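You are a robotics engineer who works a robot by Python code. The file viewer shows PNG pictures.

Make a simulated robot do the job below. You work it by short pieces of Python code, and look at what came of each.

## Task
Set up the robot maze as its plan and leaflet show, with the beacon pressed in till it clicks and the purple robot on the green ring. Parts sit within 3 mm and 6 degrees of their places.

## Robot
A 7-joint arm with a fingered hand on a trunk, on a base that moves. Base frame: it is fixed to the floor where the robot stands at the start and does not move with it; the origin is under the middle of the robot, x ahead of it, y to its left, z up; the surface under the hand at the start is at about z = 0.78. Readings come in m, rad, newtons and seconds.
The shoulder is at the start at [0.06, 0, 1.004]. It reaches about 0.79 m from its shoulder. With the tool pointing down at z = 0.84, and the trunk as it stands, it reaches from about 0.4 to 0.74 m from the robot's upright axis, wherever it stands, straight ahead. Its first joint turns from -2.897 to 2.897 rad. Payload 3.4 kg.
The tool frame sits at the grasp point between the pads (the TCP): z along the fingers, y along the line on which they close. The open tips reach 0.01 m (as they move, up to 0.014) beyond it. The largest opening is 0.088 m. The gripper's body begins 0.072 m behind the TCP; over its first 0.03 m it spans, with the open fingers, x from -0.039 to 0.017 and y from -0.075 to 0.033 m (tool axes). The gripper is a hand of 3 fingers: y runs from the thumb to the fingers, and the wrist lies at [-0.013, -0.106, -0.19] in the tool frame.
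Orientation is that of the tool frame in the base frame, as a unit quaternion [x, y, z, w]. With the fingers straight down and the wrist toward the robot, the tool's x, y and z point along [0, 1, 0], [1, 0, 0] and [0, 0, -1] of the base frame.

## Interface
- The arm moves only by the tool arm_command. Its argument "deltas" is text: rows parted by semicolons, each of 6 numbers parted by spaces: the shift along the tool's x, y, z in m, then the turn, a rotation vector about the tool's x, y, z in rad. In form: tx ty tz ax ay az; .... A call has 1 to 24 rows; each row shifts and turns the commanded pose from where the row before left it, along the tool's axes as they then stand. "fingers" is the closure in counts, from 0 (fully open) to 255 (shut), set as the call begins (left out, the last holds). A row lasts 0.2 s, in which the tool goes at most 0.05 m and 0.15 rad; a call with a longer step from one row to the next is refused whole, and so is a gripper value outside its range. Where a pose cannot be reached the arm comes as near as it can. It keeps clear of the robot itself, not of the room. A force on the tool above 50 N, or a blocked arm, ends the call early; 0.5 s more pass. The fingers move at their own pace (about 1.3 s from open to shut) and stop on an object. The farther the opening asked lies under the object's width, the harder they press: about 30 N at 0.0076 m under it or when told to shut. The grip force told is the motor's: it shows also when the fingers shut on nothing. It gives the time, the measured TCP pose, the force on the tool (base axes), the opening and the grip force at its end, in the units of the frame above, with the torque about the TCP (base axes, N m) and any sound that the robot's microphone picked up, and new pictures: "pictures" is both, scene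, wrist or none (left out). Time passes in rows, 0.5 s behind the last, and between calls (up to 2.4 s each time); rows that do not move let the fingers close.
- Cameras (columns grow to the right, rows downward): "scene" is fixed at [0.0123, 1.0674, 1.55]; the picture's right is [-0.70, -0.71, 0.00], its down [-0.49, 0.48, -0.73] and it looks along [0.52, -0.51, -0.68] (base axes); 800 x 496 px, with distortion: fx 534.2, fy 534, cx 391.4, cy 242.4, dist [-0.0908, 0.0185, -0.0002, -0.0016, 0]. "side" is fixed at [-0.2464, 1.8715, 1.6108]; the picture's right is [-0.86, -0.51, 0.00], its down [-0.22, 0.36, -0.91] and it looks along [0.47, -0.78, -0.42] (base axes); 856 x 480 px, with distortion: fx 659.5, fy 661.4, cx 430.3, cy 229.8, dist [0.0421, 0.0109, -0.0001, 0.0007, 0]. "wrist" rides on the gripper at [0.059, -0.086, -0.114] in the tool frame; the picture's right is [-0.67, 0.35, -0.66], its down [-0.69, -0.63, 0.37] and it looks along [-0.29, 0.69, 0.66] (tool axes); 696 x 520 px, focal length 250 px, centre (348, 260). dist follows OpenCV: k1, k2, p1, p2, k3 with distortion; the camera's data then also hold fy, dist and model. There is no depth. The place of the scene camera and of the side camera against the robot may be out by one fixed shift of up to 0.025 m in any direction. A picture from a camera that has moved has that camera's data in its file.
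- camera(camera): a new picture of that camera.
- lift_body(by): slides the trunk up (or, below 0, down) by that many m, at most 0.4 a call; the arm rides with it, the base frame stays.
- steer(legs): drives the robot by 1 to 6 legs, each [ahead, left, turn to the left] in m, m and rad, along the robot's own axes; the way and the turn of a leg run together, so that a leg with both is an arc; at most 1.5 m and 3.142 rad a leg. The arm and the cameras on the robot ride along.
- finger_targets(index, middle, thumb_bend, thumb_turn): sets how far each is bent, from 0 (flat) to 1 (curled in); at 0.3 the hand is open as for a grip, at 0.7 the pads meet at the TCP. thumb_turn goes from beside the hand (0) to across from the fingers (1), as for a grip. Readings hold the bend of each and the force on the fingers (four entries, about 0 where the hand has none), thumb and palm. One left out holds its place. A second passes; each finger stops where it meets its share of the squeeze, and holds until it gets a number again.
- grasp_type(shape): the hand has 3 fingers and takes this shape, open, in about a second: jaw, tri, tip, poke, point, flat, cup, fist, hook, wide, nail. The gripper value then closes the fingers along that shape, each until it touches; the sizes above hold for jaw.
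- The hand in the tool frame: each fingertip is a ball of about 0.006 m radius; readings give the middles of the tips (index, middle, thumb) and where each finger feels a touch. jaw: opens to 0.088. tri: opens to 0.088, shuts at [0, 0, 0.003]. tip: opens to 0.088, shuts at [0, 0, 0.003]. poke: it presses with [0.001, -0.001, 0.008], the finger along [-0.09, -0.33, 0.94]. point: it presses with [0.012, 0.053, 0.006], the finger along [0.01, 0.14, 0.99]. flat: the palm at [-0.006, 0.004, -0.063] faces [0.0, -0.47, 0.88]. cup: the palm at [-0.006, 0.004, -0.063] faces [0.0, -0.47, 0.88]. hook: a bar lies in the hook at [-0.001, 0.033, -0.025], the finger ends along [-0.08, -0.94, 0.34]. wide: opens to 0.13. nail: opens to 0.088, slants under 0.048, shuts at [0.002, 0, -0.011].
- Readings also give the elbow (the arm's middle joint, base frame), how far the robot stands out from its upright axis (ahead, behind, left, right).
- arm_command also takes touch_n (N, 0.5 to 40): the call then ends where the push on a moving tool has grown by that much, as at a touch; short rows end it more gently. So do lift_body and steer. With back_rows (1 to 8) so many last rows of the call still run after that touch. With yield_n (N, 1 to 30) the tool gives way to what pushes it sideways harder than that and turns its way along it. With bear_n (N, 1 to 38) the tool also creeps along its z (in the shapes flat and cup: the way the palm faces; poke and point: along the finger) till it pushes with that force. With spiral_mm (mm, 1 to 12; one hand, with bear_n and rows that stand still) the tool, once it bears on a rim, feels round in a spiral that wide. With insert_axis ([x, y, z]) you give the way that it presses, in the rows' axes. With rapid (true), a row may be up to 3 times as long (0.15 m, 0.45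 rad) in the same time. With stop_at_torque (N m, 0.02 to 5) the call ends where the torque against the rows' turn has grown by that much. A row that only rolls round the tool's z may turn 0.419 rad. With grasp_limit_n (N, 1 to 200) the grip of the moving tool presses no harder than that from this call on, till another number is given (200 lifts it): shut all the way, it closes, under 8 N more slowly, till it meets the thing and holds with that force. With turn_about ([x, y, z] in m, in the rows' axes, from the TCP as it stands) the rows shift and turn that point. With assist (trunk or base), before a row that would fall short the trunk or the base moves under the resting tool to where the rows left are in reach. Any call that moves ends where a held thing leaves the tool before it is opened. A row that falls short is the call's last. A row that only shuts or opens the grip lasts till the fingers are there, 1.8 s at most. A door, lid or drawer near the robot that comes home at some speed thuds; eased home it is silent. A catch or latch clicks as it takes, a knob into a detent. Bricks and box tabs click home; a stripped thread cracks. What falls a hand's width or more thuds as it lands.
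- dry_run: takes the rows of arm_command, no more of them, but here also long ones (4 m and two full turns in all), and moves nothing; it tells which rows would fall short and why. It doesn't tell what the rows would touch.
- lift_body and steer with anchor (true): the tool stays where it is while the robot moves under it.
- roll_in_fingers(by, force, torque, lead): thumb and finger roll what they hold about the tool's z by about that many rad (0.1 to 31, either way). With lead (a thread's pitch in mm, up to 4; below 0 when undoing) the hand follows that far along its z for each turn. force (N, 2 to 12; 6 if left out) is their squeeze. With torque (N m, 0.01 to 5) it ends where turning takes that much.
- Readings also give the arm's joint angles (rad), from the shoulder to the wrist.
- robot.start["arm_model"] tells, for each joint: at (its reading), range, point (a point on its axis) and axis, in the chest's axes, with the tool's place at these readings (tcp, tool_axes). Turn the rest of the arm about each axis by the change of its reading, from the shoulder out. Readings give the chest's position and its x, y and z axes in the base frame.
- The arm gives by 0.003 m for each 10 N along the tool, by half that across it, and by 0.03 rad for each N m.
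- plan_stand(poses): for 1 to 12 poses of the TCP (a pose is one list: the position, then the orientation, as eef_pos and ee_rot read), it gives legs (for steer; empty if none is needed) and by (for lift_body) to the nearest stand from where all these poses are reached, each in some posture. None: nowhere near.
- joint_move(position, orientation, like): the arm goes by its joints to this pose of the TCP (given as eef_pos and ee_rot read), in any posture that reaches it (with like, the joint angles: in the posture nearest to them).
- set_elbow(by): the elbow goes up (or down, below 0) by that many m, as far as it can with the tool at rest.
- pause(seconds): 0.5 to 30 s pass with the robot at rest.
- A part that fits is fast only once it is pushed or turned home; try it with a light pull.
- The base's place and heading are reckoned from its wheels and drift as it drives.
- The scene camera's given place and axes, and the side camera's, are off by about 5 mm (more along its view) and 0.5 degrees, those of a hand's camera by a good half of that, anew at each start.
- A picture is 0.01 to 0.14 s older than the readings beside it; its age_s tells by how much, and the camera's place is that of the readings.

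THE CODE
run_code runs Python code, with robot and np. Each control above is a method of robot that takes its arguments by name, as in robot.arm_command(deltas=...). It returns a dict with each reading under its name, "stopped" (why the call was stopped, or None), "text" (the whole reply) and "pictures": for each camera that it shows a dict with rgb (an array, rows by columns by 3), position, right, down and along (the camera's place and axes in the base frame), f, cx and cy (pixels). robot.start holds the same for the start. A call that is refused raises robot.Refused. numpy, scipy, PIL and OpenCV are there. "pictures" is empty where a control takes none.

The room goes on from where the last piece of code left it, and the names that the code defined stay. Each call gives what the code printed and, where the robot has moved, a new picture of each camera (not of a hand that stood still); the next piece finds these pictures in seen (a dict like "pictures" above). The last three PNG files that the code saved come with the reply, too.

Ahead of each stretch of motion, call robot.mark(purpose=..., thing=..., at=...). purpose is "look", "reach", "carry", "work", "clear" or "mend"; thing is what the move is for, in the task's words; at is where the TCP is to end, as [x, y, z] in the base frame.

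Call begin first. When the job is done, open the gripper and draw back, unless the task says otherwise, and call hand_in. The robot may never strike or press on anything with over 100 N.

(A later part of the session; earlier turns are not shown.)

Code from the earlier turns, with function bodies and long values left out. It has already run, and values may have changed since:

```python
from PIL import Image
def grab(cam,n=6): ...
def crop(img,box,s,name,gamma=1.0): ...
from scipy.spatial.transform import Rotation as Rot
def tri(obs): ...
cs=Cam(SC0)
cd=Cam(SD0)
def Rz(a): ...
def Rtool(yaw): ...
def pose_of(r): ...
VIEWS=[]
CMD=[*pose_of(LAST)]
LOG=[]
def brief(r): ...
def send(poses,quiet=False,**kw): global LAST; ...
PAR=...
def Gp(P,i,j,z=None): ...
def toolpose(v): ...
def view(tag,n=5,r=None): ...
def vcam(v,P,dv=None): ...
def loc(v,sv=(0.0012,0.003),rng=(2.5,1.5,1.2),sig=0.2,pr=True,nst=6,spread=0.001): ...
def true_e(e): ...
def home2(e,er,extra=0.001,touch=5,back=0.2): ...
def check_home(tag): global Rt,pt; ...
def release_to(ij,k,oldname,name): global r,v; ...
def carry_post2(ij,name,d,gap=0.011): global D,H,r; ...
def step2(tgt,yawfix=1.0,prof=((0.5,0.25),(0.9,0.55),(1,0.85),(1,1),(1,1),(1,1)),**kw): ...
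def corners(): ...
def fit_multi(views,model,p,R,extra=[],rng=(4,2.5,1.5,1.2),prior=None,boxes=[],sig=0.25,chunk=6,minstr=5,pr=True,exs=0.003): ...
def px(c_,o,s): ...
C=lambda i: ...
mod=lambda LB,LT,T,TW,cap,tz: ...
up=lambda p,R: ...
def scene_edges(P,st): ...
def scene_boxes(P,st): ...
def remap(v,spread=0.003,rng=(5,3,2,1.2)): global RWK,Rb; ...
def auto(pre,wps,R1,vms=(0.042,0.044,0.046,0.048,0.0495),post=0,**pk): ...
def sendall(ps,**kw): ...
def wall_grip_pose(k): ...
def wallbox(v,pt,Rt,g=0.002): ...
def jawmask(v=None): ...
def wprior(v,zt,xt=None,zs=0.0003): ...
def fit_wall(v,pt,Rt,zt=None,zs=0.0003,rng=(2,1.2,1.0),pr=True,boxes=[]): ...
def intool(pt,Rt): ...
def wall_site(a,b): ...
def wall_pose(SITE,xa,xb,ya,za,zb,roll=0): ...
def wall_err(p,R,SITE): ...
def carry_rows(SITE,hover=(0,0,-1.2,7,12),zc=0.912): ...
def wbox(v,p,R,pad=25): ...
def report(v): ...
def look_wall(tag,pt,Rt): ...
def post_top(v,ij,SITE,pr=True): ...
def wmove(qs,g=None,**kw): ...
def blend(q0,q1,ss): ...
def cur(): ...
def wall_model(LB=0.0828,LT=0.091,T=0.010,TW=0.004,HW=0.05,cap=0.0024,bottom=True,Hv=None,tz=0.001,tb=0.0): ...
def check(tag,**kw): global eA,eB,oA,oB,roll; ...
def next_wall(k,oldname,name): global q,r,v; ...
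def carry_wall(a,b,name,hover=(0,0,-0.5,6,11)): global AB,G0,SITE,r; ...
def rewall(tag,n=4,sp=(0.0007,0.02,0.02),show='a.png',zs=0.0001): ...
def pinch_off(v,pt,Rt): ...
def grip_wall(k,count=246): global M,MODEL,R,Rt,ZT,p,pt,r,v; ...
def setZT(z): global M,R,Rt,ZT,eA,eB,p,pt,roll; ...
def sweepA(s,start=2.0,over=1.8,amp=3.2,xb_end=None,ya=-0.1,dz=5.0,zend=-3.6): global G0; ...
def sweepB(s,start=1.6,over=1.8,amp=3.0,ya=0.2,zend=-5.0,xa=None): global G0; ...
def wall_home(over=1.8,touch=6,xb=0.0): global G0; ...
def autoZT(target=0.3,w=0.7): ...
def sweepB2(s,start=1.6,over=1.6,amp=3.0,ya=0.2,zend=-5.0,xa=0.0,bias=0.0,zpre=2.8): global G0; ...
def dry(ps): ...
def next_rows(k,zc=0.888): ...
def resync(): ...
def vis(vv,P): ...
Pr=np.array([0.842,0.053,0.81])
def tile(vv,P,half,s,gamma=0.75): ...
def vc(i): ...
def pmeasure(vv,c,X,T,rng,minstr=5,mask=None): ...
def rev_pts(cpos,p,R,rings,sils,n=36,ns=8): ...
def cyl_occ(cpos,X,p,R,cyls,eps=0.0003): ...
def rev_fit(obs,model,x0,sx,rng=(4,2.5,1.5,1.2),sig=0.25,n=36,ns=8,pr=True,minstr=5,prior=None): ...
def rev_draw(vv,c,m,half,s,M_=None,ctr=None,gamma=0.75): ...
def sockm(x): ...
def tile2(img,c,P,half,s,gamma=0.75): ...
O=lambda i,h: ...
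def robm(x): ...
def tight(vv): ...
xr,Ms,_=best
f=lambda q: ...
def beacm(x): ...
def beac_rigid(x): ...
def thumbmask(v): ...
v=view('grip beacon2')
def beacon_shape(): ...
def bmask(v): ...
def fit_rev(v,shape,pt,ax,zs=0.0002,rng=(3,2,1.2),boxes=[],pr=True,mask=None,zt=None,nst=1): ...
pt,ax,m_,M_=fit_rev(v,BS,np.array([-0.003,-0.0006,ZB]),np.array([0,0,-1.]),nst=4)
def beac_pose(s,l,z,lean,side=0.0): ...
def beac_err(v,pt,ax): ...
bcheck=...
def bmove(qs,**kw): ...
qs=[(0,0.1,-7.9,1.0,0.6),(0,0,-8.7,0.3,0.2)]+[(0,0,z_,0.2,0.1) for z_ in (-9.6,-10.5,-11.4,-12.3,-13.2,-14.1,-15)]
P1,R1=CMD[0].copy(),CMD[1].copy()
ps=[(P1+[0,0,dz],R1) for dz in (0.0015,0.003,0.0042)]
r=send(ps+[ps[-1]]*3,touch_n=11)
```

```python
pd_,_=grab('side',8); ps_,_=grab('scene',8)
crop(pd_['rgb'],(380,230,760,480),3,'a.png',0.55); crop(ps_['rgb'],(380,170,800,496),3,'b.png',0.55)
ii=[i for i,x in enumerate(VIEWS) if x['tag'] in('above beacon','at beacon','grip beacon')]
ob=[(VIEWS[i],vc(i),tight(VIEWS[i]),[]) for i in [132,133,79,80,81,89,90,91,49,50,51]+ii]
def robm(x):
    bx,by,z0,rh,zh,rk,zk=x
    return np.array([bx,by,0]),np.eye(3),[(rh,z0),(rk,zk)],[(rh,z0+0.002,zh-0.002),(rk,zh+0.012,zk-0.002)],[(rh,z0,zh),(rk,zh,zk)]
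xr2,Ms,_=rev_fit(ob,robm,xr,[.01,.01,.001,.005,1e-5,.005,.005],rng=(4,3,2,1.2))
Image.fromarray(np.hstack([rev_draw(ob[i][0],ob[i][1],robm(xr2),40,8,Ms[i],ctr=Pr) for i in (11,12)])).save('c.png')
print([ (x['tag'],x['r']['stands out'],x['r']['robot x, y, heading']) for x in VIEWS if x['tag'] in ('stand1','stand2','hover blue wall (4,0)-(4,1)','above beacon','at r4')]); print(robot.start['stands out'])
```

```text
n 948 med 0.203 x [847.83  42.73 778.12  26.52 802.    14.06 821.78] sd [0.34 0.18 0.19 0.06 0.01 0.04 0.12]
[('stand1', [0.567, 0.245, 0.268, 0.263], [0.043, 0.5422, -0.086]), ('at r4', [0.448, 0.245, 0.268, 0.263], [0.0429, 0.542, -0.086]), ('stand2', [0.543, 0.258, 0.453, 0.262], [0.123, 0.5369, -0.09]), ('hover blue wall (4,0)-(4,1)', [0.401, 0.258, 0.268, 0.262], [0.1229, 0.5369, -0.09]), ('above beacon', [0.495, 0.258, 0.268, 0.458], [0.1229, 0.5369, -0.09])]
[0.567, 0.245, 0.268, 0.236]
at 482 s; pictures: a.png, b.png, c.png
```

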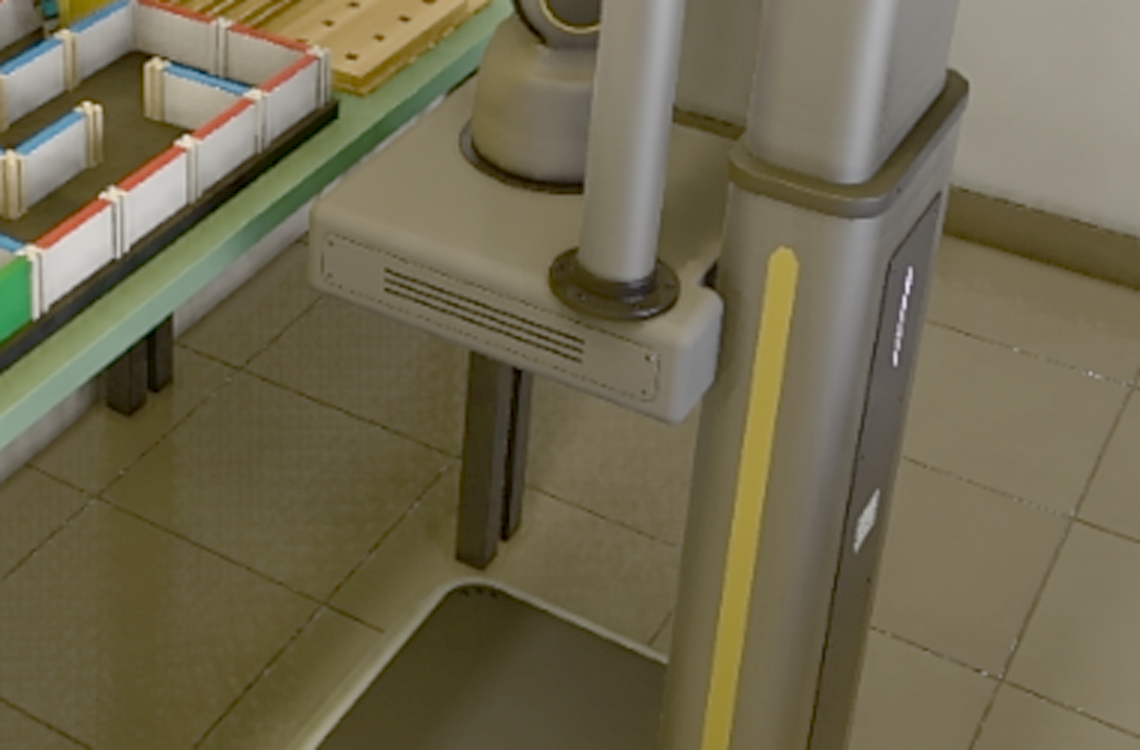

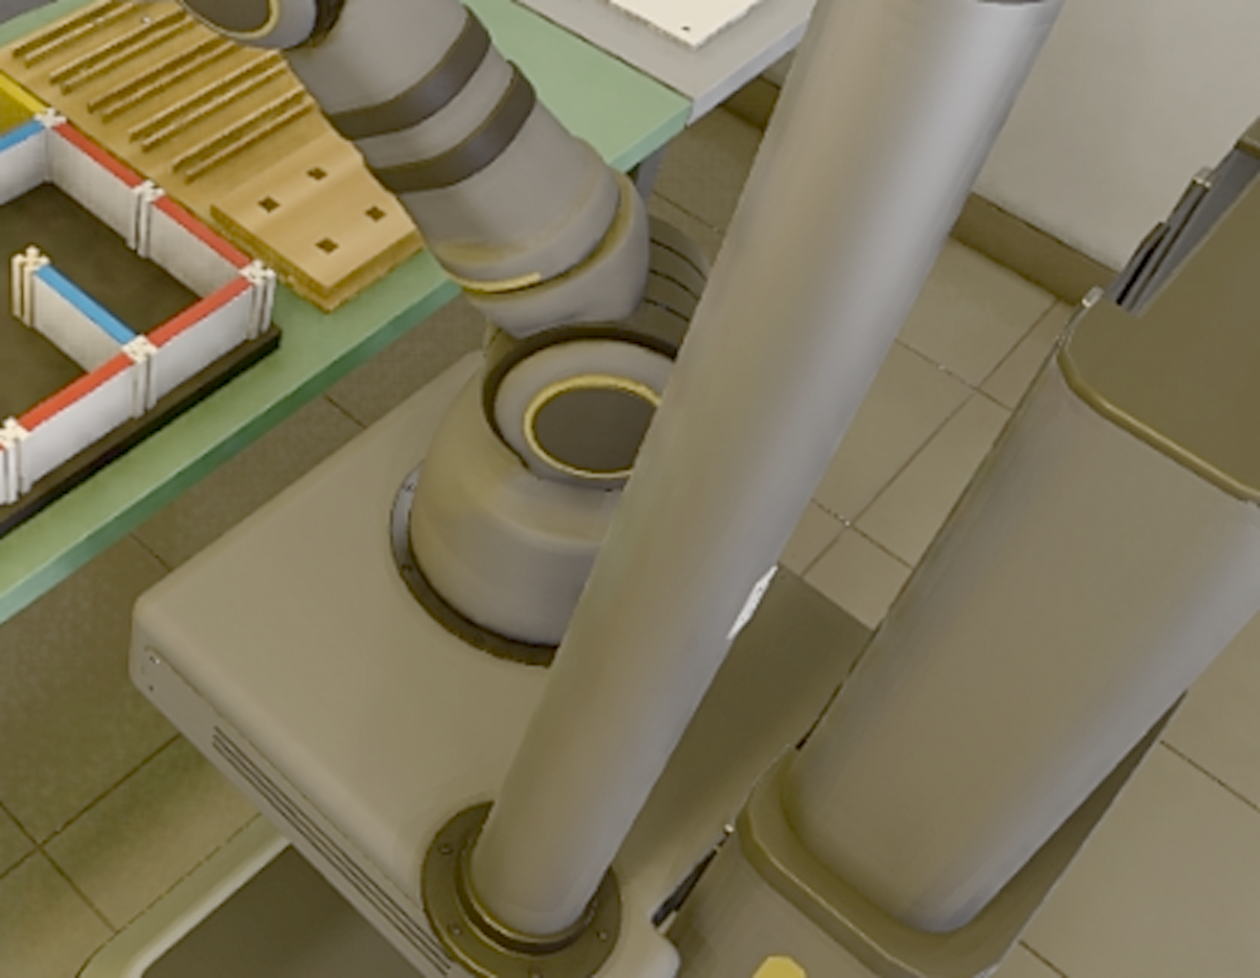

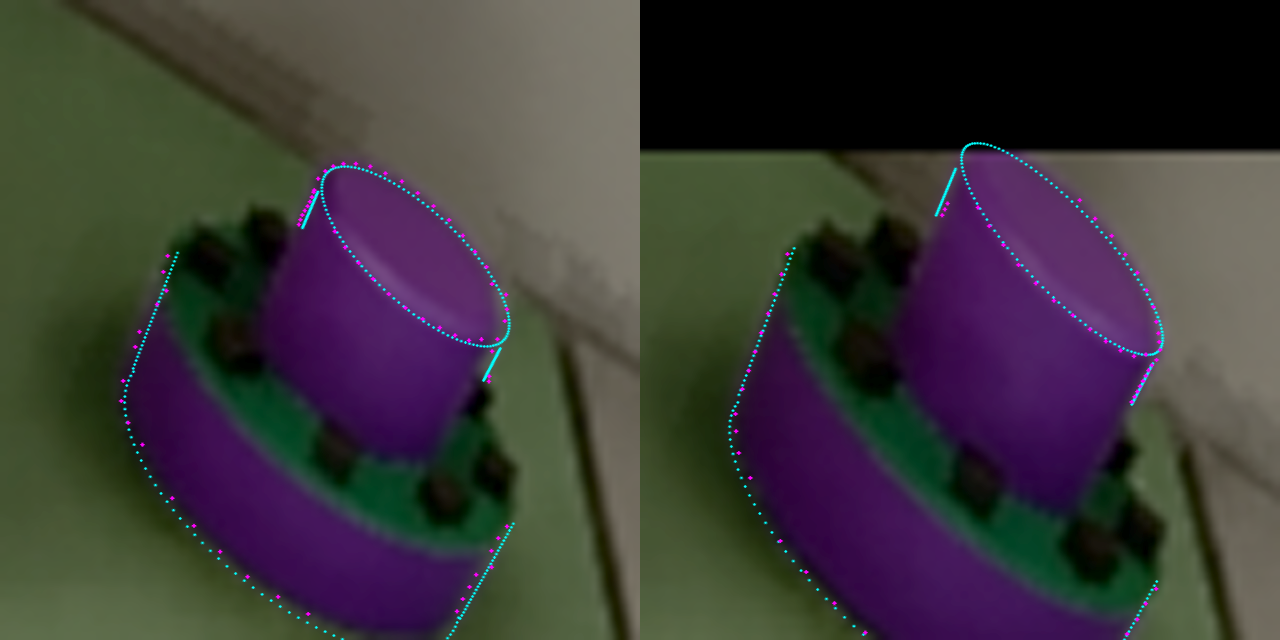

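```python
O_=np.array([380,230])
for nm,q_ in (('leg near corner',(483,570)),('leg left corner',(455,558)),('leg right',(497,555)),('leg2',(507,542)),('back leg',(130,415))): print(nm,cd.onz(px(q_,O_,3),0.0))
for z_ in (0.1,0.15,0.2,0.25,0.3): print(z_,'base corner',cd.onz(px((470,578),O_,3),z_),'front edge',cd.onz(px((300,735),O_,3),z_),cs.onz(px((290,812),[380,170],3),z_),'right edge',cd.onz(px((660,650),O_,3),z_))
print('table corner',cs.onz(px((690,100),[380,170],3),0.777))
# leaflet: FROM ABOVE panel rectified through its corner posts
vv=VIEWS[[i for i,x in enumerate(VIEWS) if x['tag']=='pull beacon'][0]]
crop(vv['img'],(90,0,200,130),9,'a.png',0.7)
for poses in ([[0.846,0.044,0.812,*Rot.from_matrix(Rtool(np.radians(y_))).as_quat()] for y_ in (yy,)] for yy in (-5,-20,-35)):
    print(robot.plan_stand(poses=poses)['text'])
```

```text
leg near corner [0.3739 0.0705 0.    ]
leg left corner [0.4106 0.0683 0.    ]
leg right [0.3696 0.0372 0.    ]
leg2 [0.368 0.009 0.   ]
back leg [0.891  0.0317 0.    ]
0.1 base corner [0.3428 0.202  0.1   ] front edge [0.4004 0.5037 0.1   ] [0.35   0.3921 0.1   ] right edge [0.1288 0.2003 0.1   ]
0.15 base corner [0.3233 0.2572 0.15  ] front edge [0.379 0.549 0.15 ] [0.3383 0.4154 0.15  ] right edge [0.1164 0.2556 0.15  ]
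0.2 base corner [0.3038 0.3125 0.2   ] front edge [0.3576 0.5943 0.2   ] [0.3267 0.4387 0.2   ] right edge [0.104  0.3109 0.2   ]
0.25 base corner [0.2843 0.3677 0.25  ] front edge [0.3362 0.6395 0.25  ] [0.3151 0.462  0.25  ] right edge [0.0916 0.3662 0.25  ]
0.3 base corner [0.2648 0.423  0.3   ] front edge [0.3148 0.6848 0.3   ] [0.3034 0.4852 0.3   ] right edge [0.0791 0.4216 0.3   ]
table corner [0.3381 0.0302 0.777 ]
legs: [[0.3, -0.15, 0.0], [0.0, 0.0, 0.262]]
by: -0.2
legs: [[0.3, -0.15, 0.0], [0.0, 0.0, 0.262]]
by: -0.2
legs: [[0.3, -0.15, 0.0], [0.0, 0.0, 0.262]]
by: -0.2
at 482 s; pictures: scene, wrist, side, a.png
```

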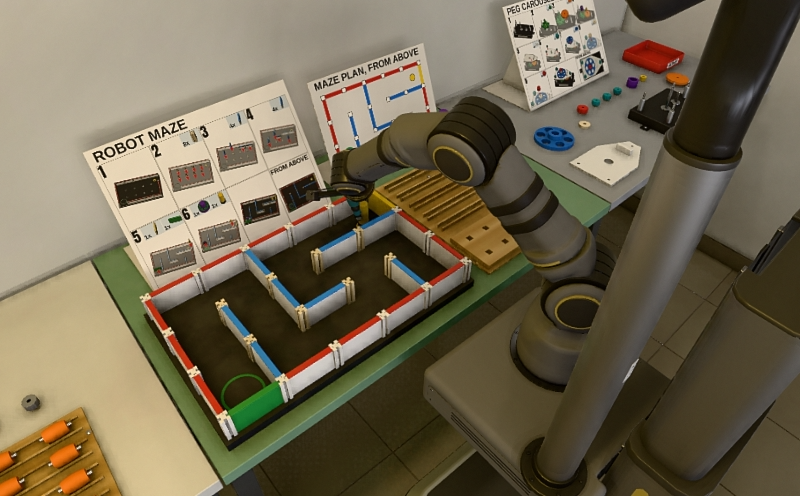

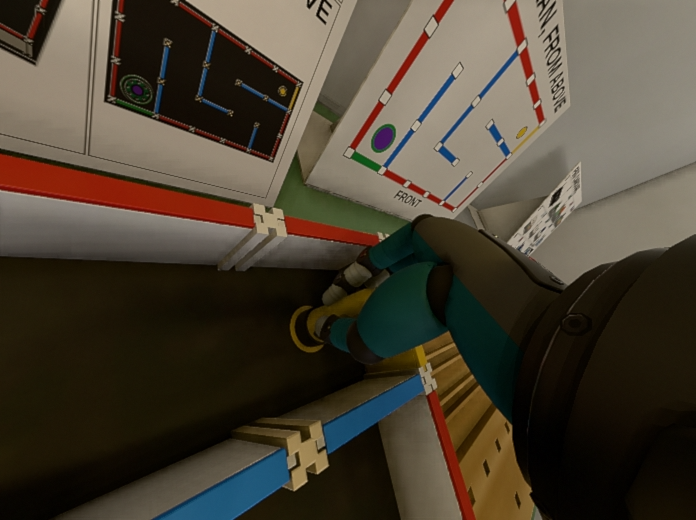

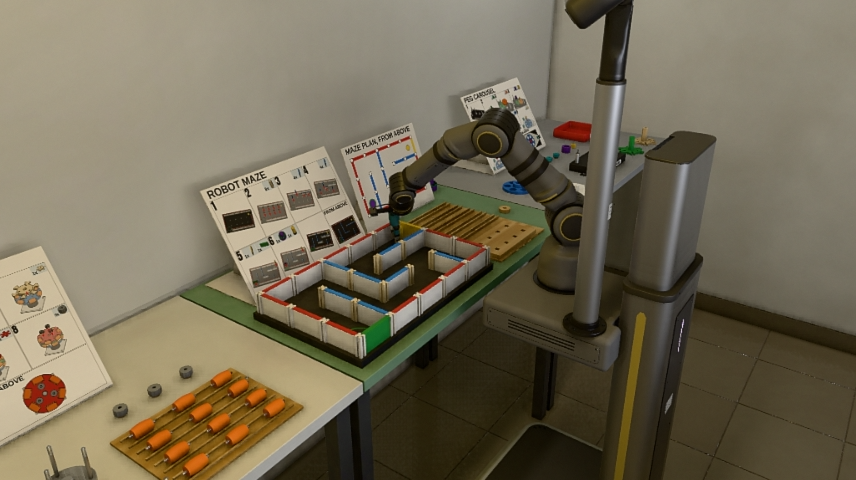

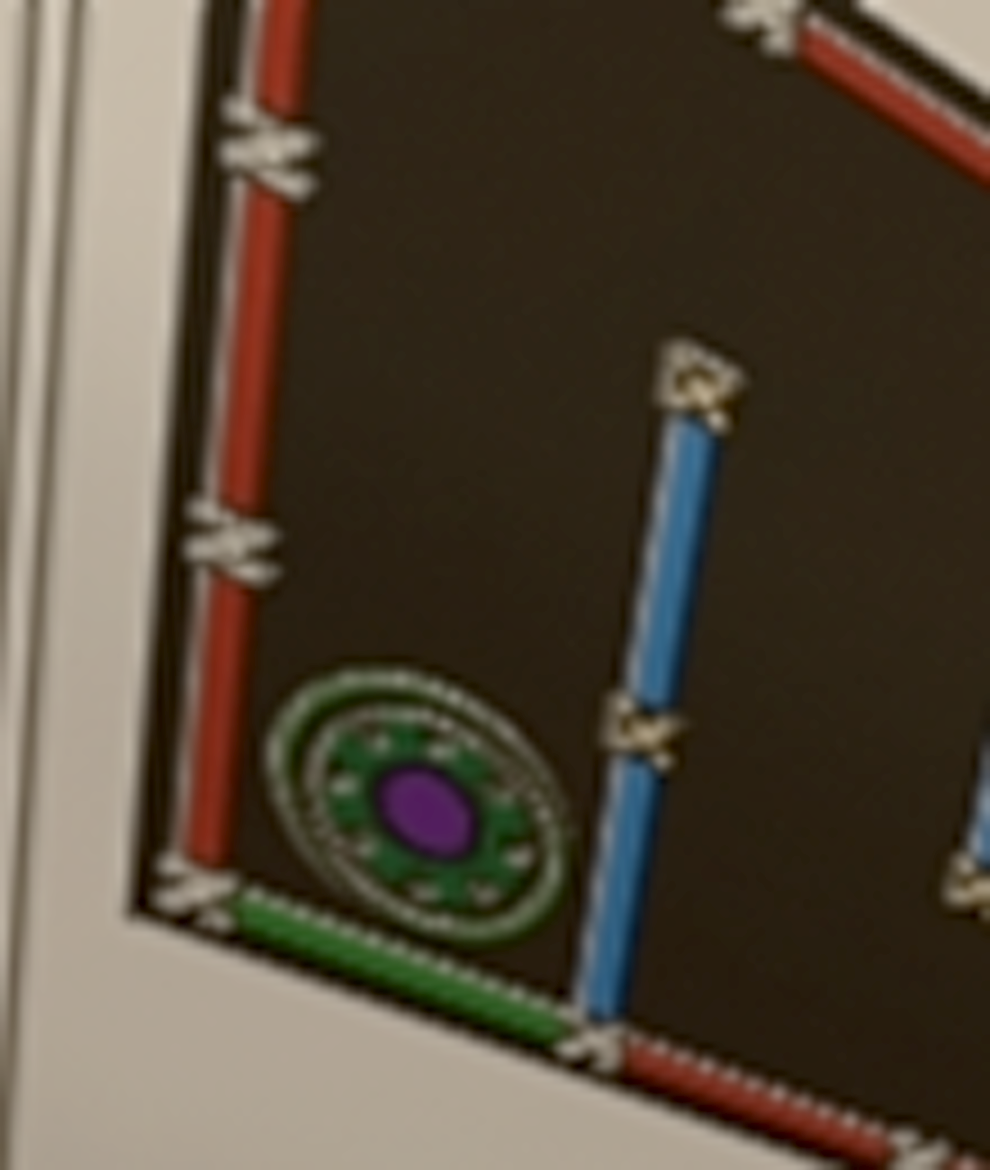

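```python
i0=ii[0]; c0=vc(i0); o_=np.round(c0.proj(Pr))-40
pts=np.array([c0.onz(px(q_,o_,8),0.800) for q_ in ((208,258),(237,345),(335,452),(442,495),(493,475),(265,228))])
A_=np.c_[2*pts[:,:2],np.ones(len(pts))]; s_=np.linalg.lstsq(A_,(pts[:,:2]**2).sum(1),rcond=None)[0]; print('sensor circle',s_[:2],np.sqrt(s_[2]+s_[:2]@s_[:2]))
ang=np.degrees(np.arctan2(*(pts[:,:2]-s_[:2]).T[::-1])-PAR['bth']); print(ang,(ang+22.5)%45-22.5)
print(robot.start['arm_model'])
Hd=Rz(-0.09); SH=Hd@np.array([0.128,-0.14,0])+[0,0,0.105]; print(SH)
PRB=np.array([0.846,0.044,0.813]); RING=Gp(PAR,0.5,0.5)
Rp=Rtool(np.radians(-30)); Rr=Rtool(PAR['bth']+np.radians(45))
def Ry(t): return Rtool(np.radians(-30+70*t))
seq=[(CMD[0]+[0,0,0.05],CMD[1]),(np.array([0.63,0.27,0.885]),Rp),(PRB+[0,0,0.05]-SH,Rp),(PRB-SH,Rp),(PRB+[0,0,0.05]-SH,Rp)]
seq+=[(np.array(q_)-SH,Ry(t_)) for q_,t_ in (((0.77,0.08,0.92),0.1),((0.72,0.25,0.92),0.3),((0.70,0.45,0.92),0.5),((0.64,0.65,0.92),0.7),((0.56,0.82,0.92),0.9))]+[(np.r_[RING[:2],0.92]-SH,Rr),(np.r_[RING[:2],0.83]-SH,Rr)]
t=dry(seq)
t=dry(seq[:3]+[(PRB+[0.017,-0.01,0]-SH,Rp)]); t=dry(seq[:3]+[(PRB+[0.03,-0.017,0]-SH,Rp)])
```

```text
sensor circle [0.8526 0.0418] 0.022595958328294967
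[  78.0115  120.5575  165.3315 -149.5701 -108.7656   30.9286] [-11.9885 -14.4425 -14.6685 -14.5701 -18.7656 -14.0714]
{'at': [-0.39584, 0.02653, -0.66759, 1.79559, 0.26983, 0.71367, -0.41521], 'range': [[-2.86234, 2.86234], [-1.46608, 2.05949], [-2.56563, 2.56563], [0.03491, 2.56563], [-2.86234, 2.86234], [-2.00713, 2.00713], [-3.00197, 3.00197]], 'point': [[0.0603, -0.0004, -0.1532], [0.0604, -0.0004, 0.0003], [0.0623, 0.0003, 0.0784], [0.0998, -0.0071, 0.2599], [0.2008, -0.0351, 0.2689], [0.3979, -0.0908, 0.2174], [0.44, -0.0908, 0.1615]], 'axis': [[-0.0004, 0.0004, -1.0], [-0.3856, 0.9226, 0.0006], [0.0248, 0.0098, 0.9996], [0.2682, 0.9632, -0.0161], [0.9333, -0.2639, -0.2436], [0.3222, 0.915, 0.243], [0.6016, 0.0003, -0.7988]], 'slides': [False, False, False, False, False, False, False], 'tcp': [0.5038, -0.078, 0.0276], 'tool_axes': [[0.0, 1.0, 0.0004], [1.0, 0.0, -0.0003], [-0.0003, 0.0004, -1.0]]}
[ 0.1149 -0.1509  0.105 ]
every row is in reach
fingertips at the last pose, as now bent (base frame): [[0.393, 1.076, 0.719], [0.407, 1.072, 0.717], [0.382, 1.06, 0.719]]
every row is in reach
fingertips at the last pose, as now bent (base frame): [[0.755, 0.183, 0.705], [0.756, 0.169, 0.703], [0.736, 0.189, 0.705]]
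would fall short: row 4 (row 4: the arm is stretched; short by 0.011 m and 0.0 rad; the last pose is in reach with the trunk moved by -0.05 m; with assist the robot looks for a place from which the rows are in reach)
fingertips at the last pose, as now bent (base frame): [[0.768, 0.176, 0.705], [0.769, 0.162, 0.703], [0.749, 0.182, 0.705]]
at 482 s; pictures: scene, wrist, side
```

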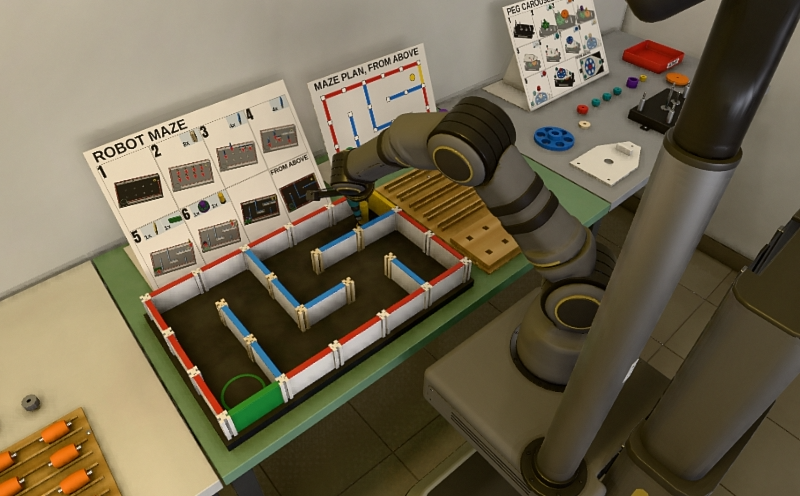

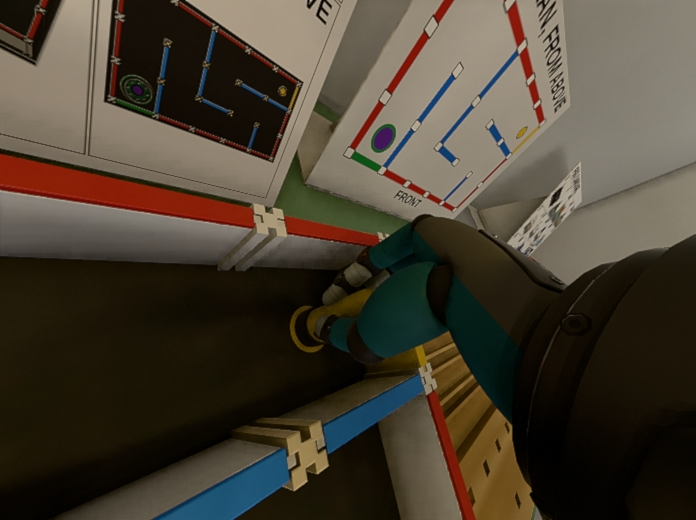

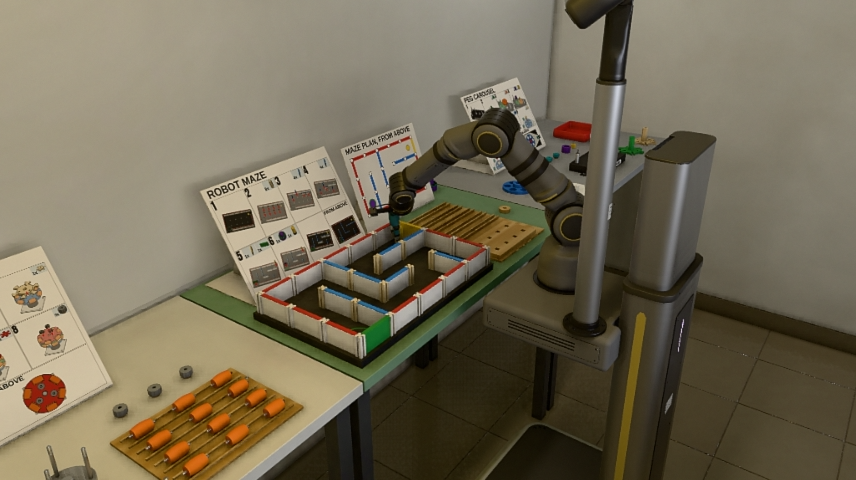

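```python
print(tri([(cs,px((140,598),[380,170],3)),(cd,px((315,205),O_,3))]))
print(tri([(cs,px((132,680),[380,170],3)),(cd,px((312,287),O_,3))]))
vv=VIEWS[[i for i,x in enumerate(VIEWS) if x['tag']=='home w7'][0]]; vv2=VIEWS[[i for i,x in enumerate(VIEWS) if x['tag']=='hover blue wall (4,0)-(4,1)'][0]]
print(tri([(vcam(vv,PAR),(234,107)),(vcam(vv2,PAR),(208,139))]), tri([(vcam(vv,PAR),(258,42)),(vcam(vv2,PAR),(228,92))]))
print(tri([(vcam(vv,PAR),(234,107)),(cd,px((312,287),O_,3))]))
print('chest z over time',sorted(set(round(L_[2]['chest position'][2],2) for L_ in LOG if 'chest position' in L_[2])))
```

```text
(array([0.3098, 0.7009, 0.8417]), [array([-1.2, -0.7]), array([0.9, 0.3])])
(array([0.3058, 0.7077, 0.7739]), [array([-1.4, -0.8]), array([1.1, 0.4])])
(array([0.3156, 0.6936, 0.7841]), [array([-0.2, -0.1]), array([0.2, 0.1])]) (array([0.3114, 0.6957, 0.8412]), [array([0.6, 0.4]), array([-0.5, -0.3])])
(array([0.3092, 0.7071, 0.7734]), [array([-0.2, -0.2]), array([-0.1, -0. ])])
chest z over time [1.0, 1.01]
at 482 s; pictures: none, as the robot has not moved
```

```python
P1,R1=CMD[0].copy(),CMD[1].copy()
Rp=Rtool(np.radians(-22))
P2=P1+R1@[-0.005,0,0]
pre=[(P1+R1@[-0.001,0,0]-[0,0,0.002],R1),(P1+R1@[-0.003,0,0],R1),(P2+[0,0,0.006],R1)]
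ps=auto(pre,[np.r_[P2[:2],0.893],[0.66,0.21,0.888]],Rp,round_=0.022,rot_span=(0.15,1.0)); print(len(ps))
t=dry(ps)
if 'every row is in reach' in t:
    robot.mark(purpose='clear',thing='beacon',at=[0.66,0.21,0.888])
    r=send(ps,fingers=166); print(r['joint angles'])
    v=view('after beacon'); loc(v,sv=(0.002,0.004),rng=(4.5,2.8,1.8,1.2),nst=6,spread=0.0015)
```

```text
14
every row is in reach
fingertips at the last pose, as now bent (base frame): [[0.668, 0.211, 0.885], [0.67, 0.197, 0.883], [0.648, 0.213, 0.885]]
t=485.6 eef_pos=[0.6618, 0.2087, 0.8855] wrist_force=[0.4, -0.1, -1.0] moment=[0.01, -0.01, 0.01] width=0.0335 finger_force=0.2 finger forces=[0.1, 0.0, 0.0, 0.0, 0.0, 0.1] | stopped: None | joints allow a turn about the tool's z of: [1.571, -1.047]
[0.803, 0.679, 0.337, 1.395, -0.068, 0.476, -0.262]
Traceback (most recent call last):
  File "code228", line 10, in <module>
    v=view('after beacon'); loc(v,sv=(0.002,0.004),rng=(4.5,2.8,1.8,1.2),nst=6,spread=0.0015)
                            ~~~^^^^^^^^^^^^^^^^^^^^^^^^^^^^^^^^^^^^^^^^^^^^^^^^^^^^^^^^^^^^^^
  File "code68", line 16, in loc
    sol=least_squares(f,x,x_scale=1e-3); x=sol.x
  File "code68", line 14, in f
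    e=resid(vcam(v,PAR,x),E,M)/s_
      ~~~~~^^^^^^^^^^^^^^^^^^^
  File "code23", line 45, in resid
    X=E[M['k'],0]+M['s'][:,None]*(E[M['k'],1]-E[M['k'],0])
        ~^^^^^
TypeError: 'NoneType' object is not subscriptable
at 486 s; pictures: scene, wrist, side
```

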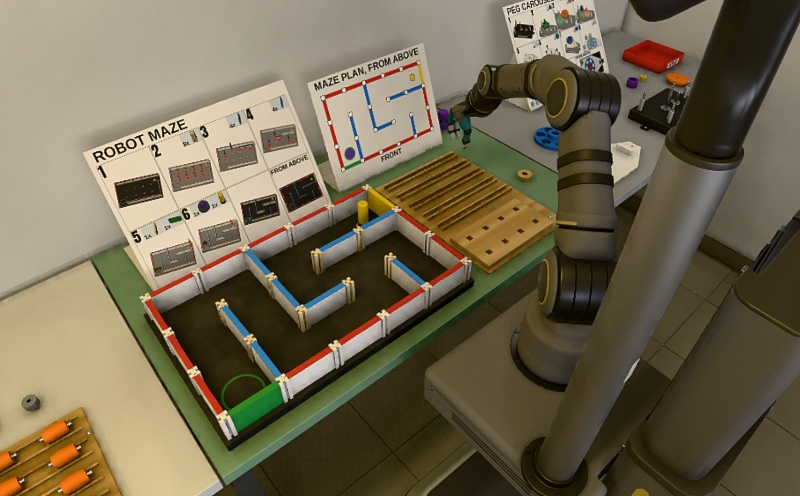

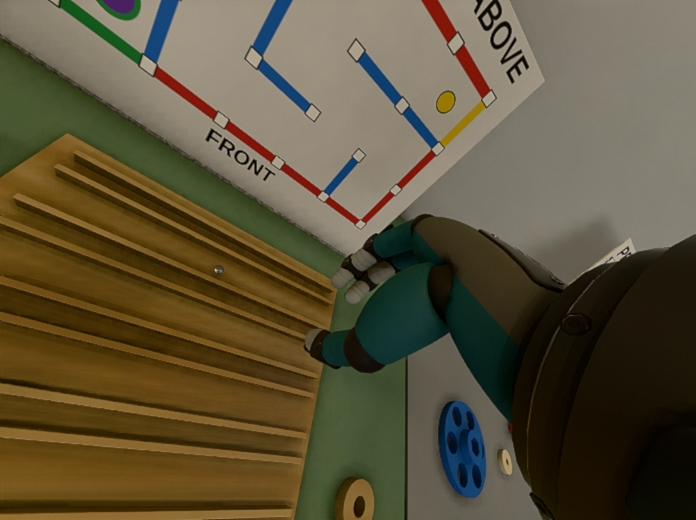

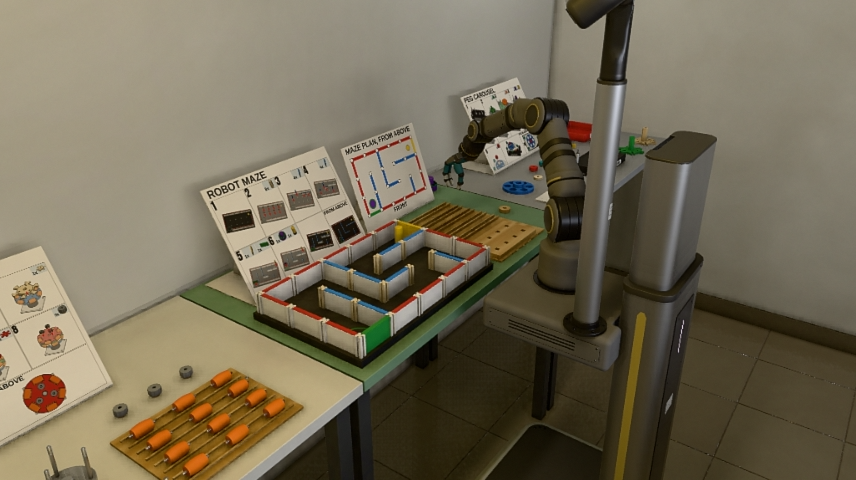

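```python
v['TP'],v['TR']=toolpose(v)
TRc=tri([(vcam(v,PAR),(543.5,80)),(cs,px((800,78),[290,30],6)),(vc(ii[0]-0) if False else vcam(VIEWS[[i for i,x in enumerate(VIEWS) if x['tag']=='at w7'][0]],PAR),(692,91))]); print(TRc)
BRc=tri([(vc(ii[0]),(189,97)),(cs,px((915,682),[290,30],6)),(vc(ii[1]),(205,57))]); print(BRc)
robot.mark(purpose='reach',thing='purple robot',at=[0.846,0.044,0.813])
r=robot.lift_body(by=0.095); LAST=r; brief(r); print(r['trunk travel left (down, up)'],r['chest position'])
CMD[0],CMD[1]=pose_of(r)
pd_,_=grab('side',4); crop(pd_['rgb'],(380,130,760,420),3,'a.png',0.6)
```

```text
(array([0.869 , 0.1131, 1.0244]), [array([-1.7,  1.4]), array([ 0.8, -0.6]), array([-1.7, -2.7])])
(array([0.7916, 0.1113, 0.7726]), [array([-0.4,  1.9]), array([-0.3, -2. ]), array([-2. ,  3.4])])
t=487.2 eef_pos=[0.6621, 0.2085, 0.9801] wrist_force=[1.1, 0.7, 0.3] moment=[-0.01, -0.03, 0.01] width=0.0335 finger_force=0.0 finger forces=[0.1, 0.0, 0.0, 0.0, 0.0, 0.0] | stopped: None | 
[-0.572, 0.018] [0.1234, 0.536, 1.0976]
at 487 s; pictures: scene, wrist, side, a.png
```

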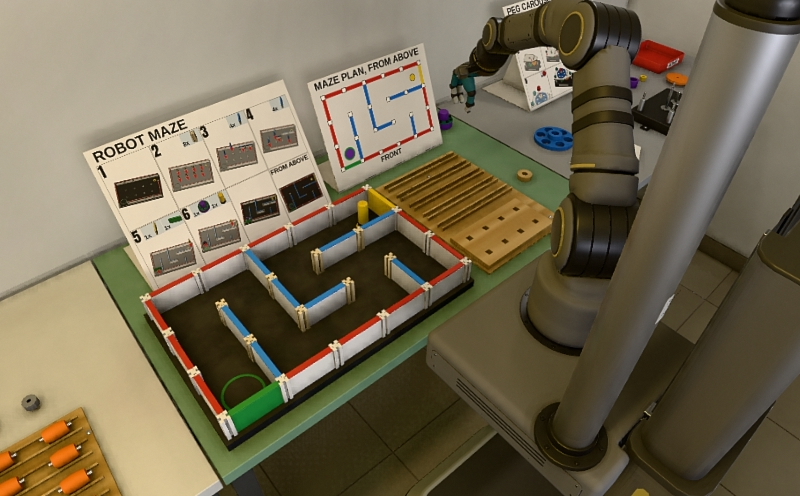

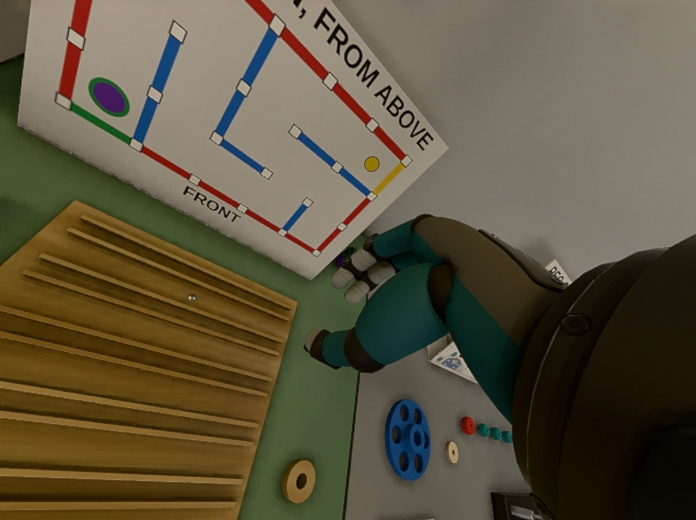

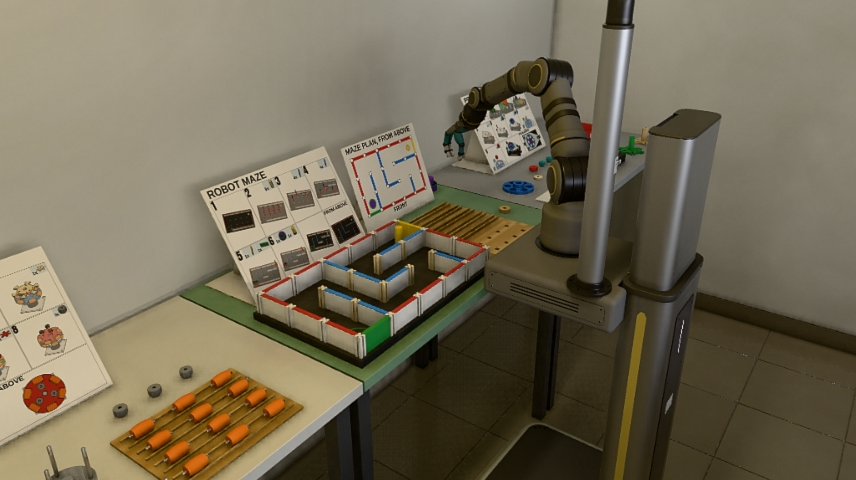

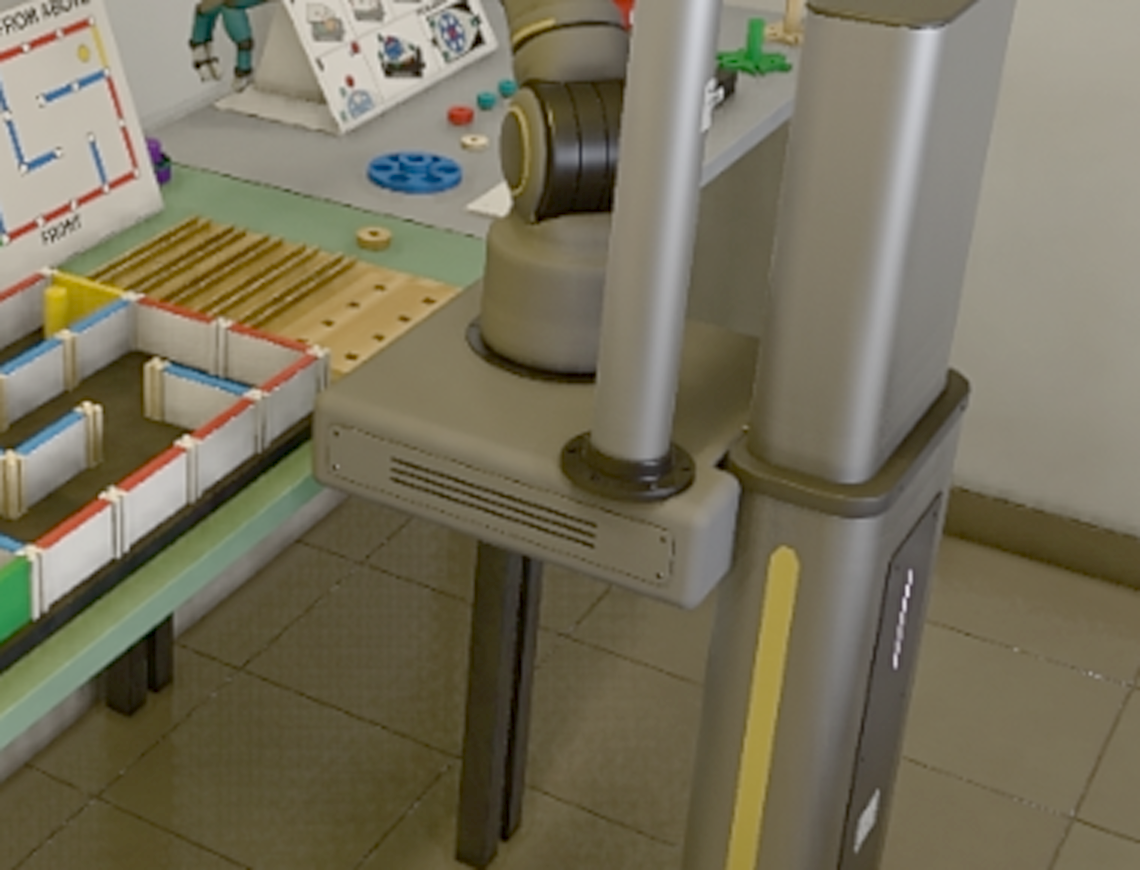

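```python
r=robot.steer(legs=[[0.135,-0.14,0]]); LAST=r; brief(r); print(r['robot x, y, heading'],r['stands out'],r.get('heard'))
CMD[0],CMD[1]=pose_of(r); resync()
v=view('stand3'); v['TP'],v['TR']=toolpose(v); c=vcam(v,PAR); print(c.proj(PRB))
Image.fromarray(rev_draw(v,c,robm(xr2),50,9,None,ctr=PRB)).save('a.png')
```

```text
t=489.1 eef_pos=[0.7852, 0.0547, 0.9803] wrist_force=[-0.1, -0.5, 0.8] moment=[0.01, -0.02, 0.0] width=0.0335 finger_force=0.1 finger forces=[0.0, 0.0, 0.1, 0.1, 0.1, 0.1] | stopped: None | 
[0.25, 0.3797, -0.088] [0.615, 0.25, 0.268, 0.319] None
resync [0.5096 0.781  0.7021]
[257.7534 293.8202]
at 489 s; pictures: scene, wrist, side, a.png
```

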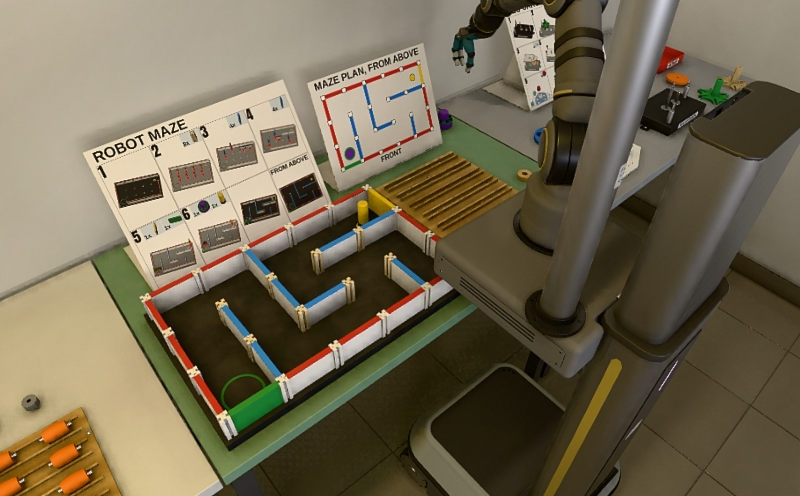

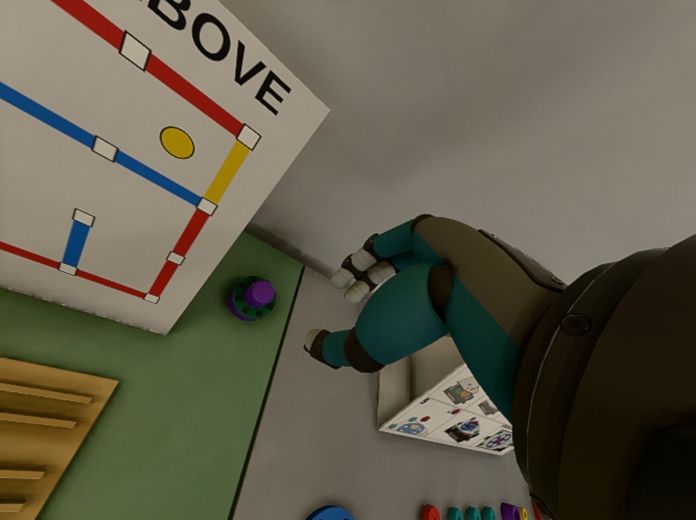

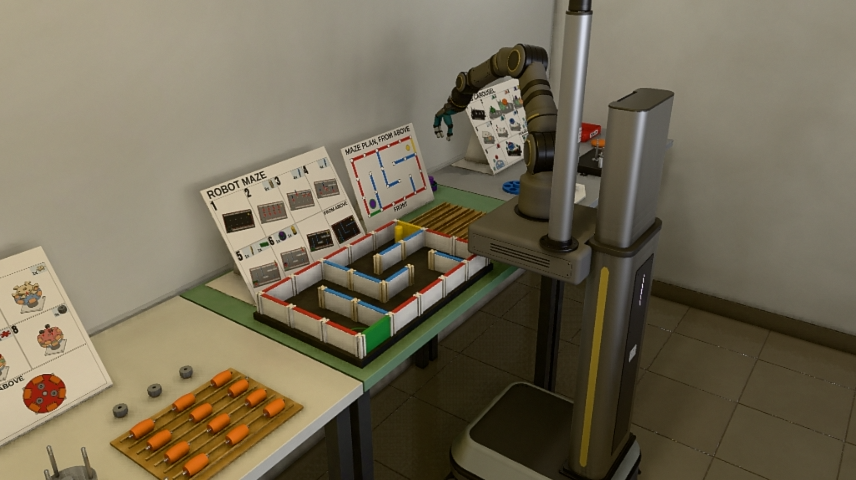

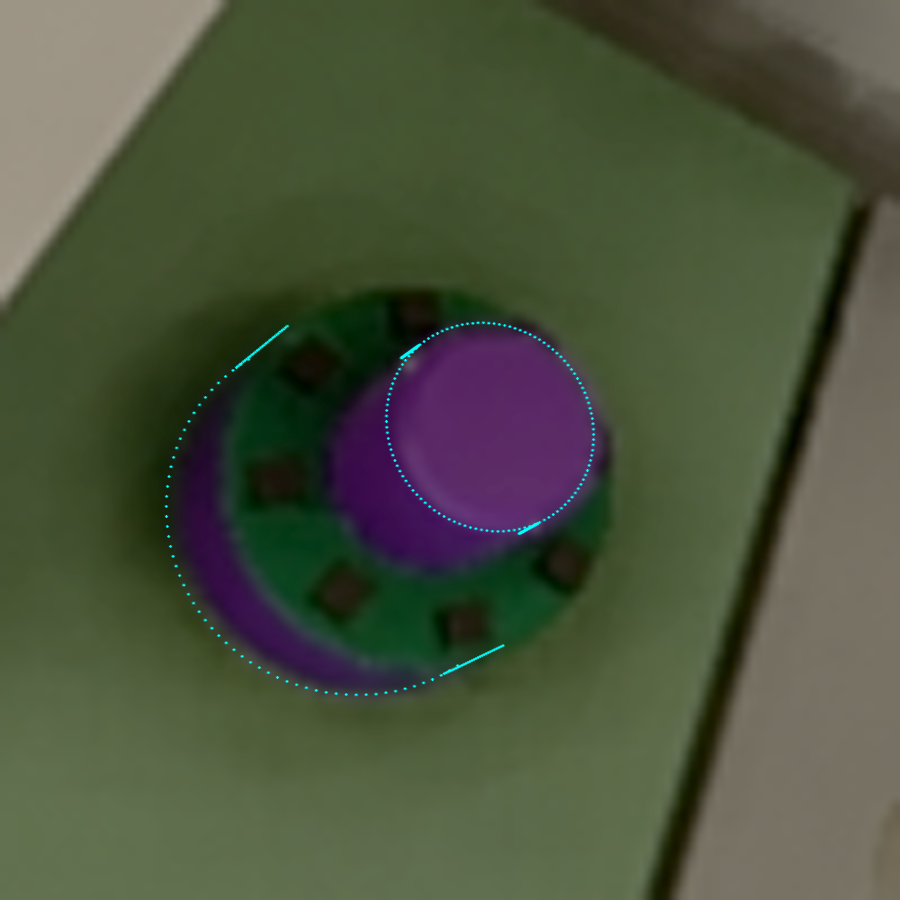

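```python
def robm2(x):
    bx,by,z0,rh,zh,rk,zk=x
    return np.array([bx,by,z0]),np.eye(3),[(rh,0),(rh,zh),(rk,zh),(rk-0.0004,zk-0.001)],[(rh,0.002,zh-0.002),(rk,zh+0.008,zk-0.002)],[(rh,0,zh),(rk,zh,zk-0.001)]
best=None
for dx,dy,zh in [(0,0,0.018),(0.001,-0.001,0.018),(0,-0.002,0.020),(0,0,0.022)]:
    o=rev_fit([(v,c,tight(v),[])],robm2,[xr2[0]+dx,xr2[1]+dy,0.777,0.026,zh,0.014,0.045],[.01,.01,.0003,.001,.004,.001,.002],rng=(3,2,1.2),n=48)
    if best is None or o[2]>best[2]: best=o
xr3,Ms,_=best; print(xr3)
Image.fromarray(rev_draw(v,c,robm2(xr3),50,9,Ms[0],ctr=PRB)).save('a.png')
o_=np.round(c.proj(PRB))-50
pts=np.array([c.onz(px(q_,o_,9),xr3[2]+xr3[4]+0.003) for q_ in ((412,312),(312,366),(278,480),(342,590),(466,625),(565,565))])
d_=pts[:,:2]-xr3[:2]; ang=np.degrees(np.arctan2(d_[:,1],d_[:,0])-PAR['bth']); print(np.linalg.norm(d_,axis=1),(ang+22.5)%45-22.5)
print('wall foot',c.onz((280,250),0.777))
```

```text
n 161 med 0.083 x [849.2   40.5  777.    27.22  19.73  14.26  42.53] sd [0.21 0.18 0.3  0.12 0.54 0.06 0.46]
n 161 med 0.085 x [849.2   40.5  777.    27.22  19.73  14.26  42.53] sd [0.21 0.18 0.3  0.12 0.54 0.06 0.46]
n 161 med 0.085 x [849.19  40.51 777.    27.22  19.78  14.26  42.56] sd [0.21 0.18 0.3  0.12 0.55 0.06 0.46]
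n 161 med 0.084 x [849.18  40.52 777.    27.21  19.83  14.25  42.59] sd [0.22 0.18 0.3  0.12 0.55 0.06 0.46]
[0.8492 0.0405 0.777  0.0272 0.0197 0.0143 0.0425]
[0.0222 0.0219 0.0222 0.0222 0.0224 0.0224] [-13.3592 -14.6013 -15.5992 -16.3323 -15.5251 -16.3373]
wall foot [0.9395 0.0178 0.777 ]
at 489 s; pictures: a.png
```

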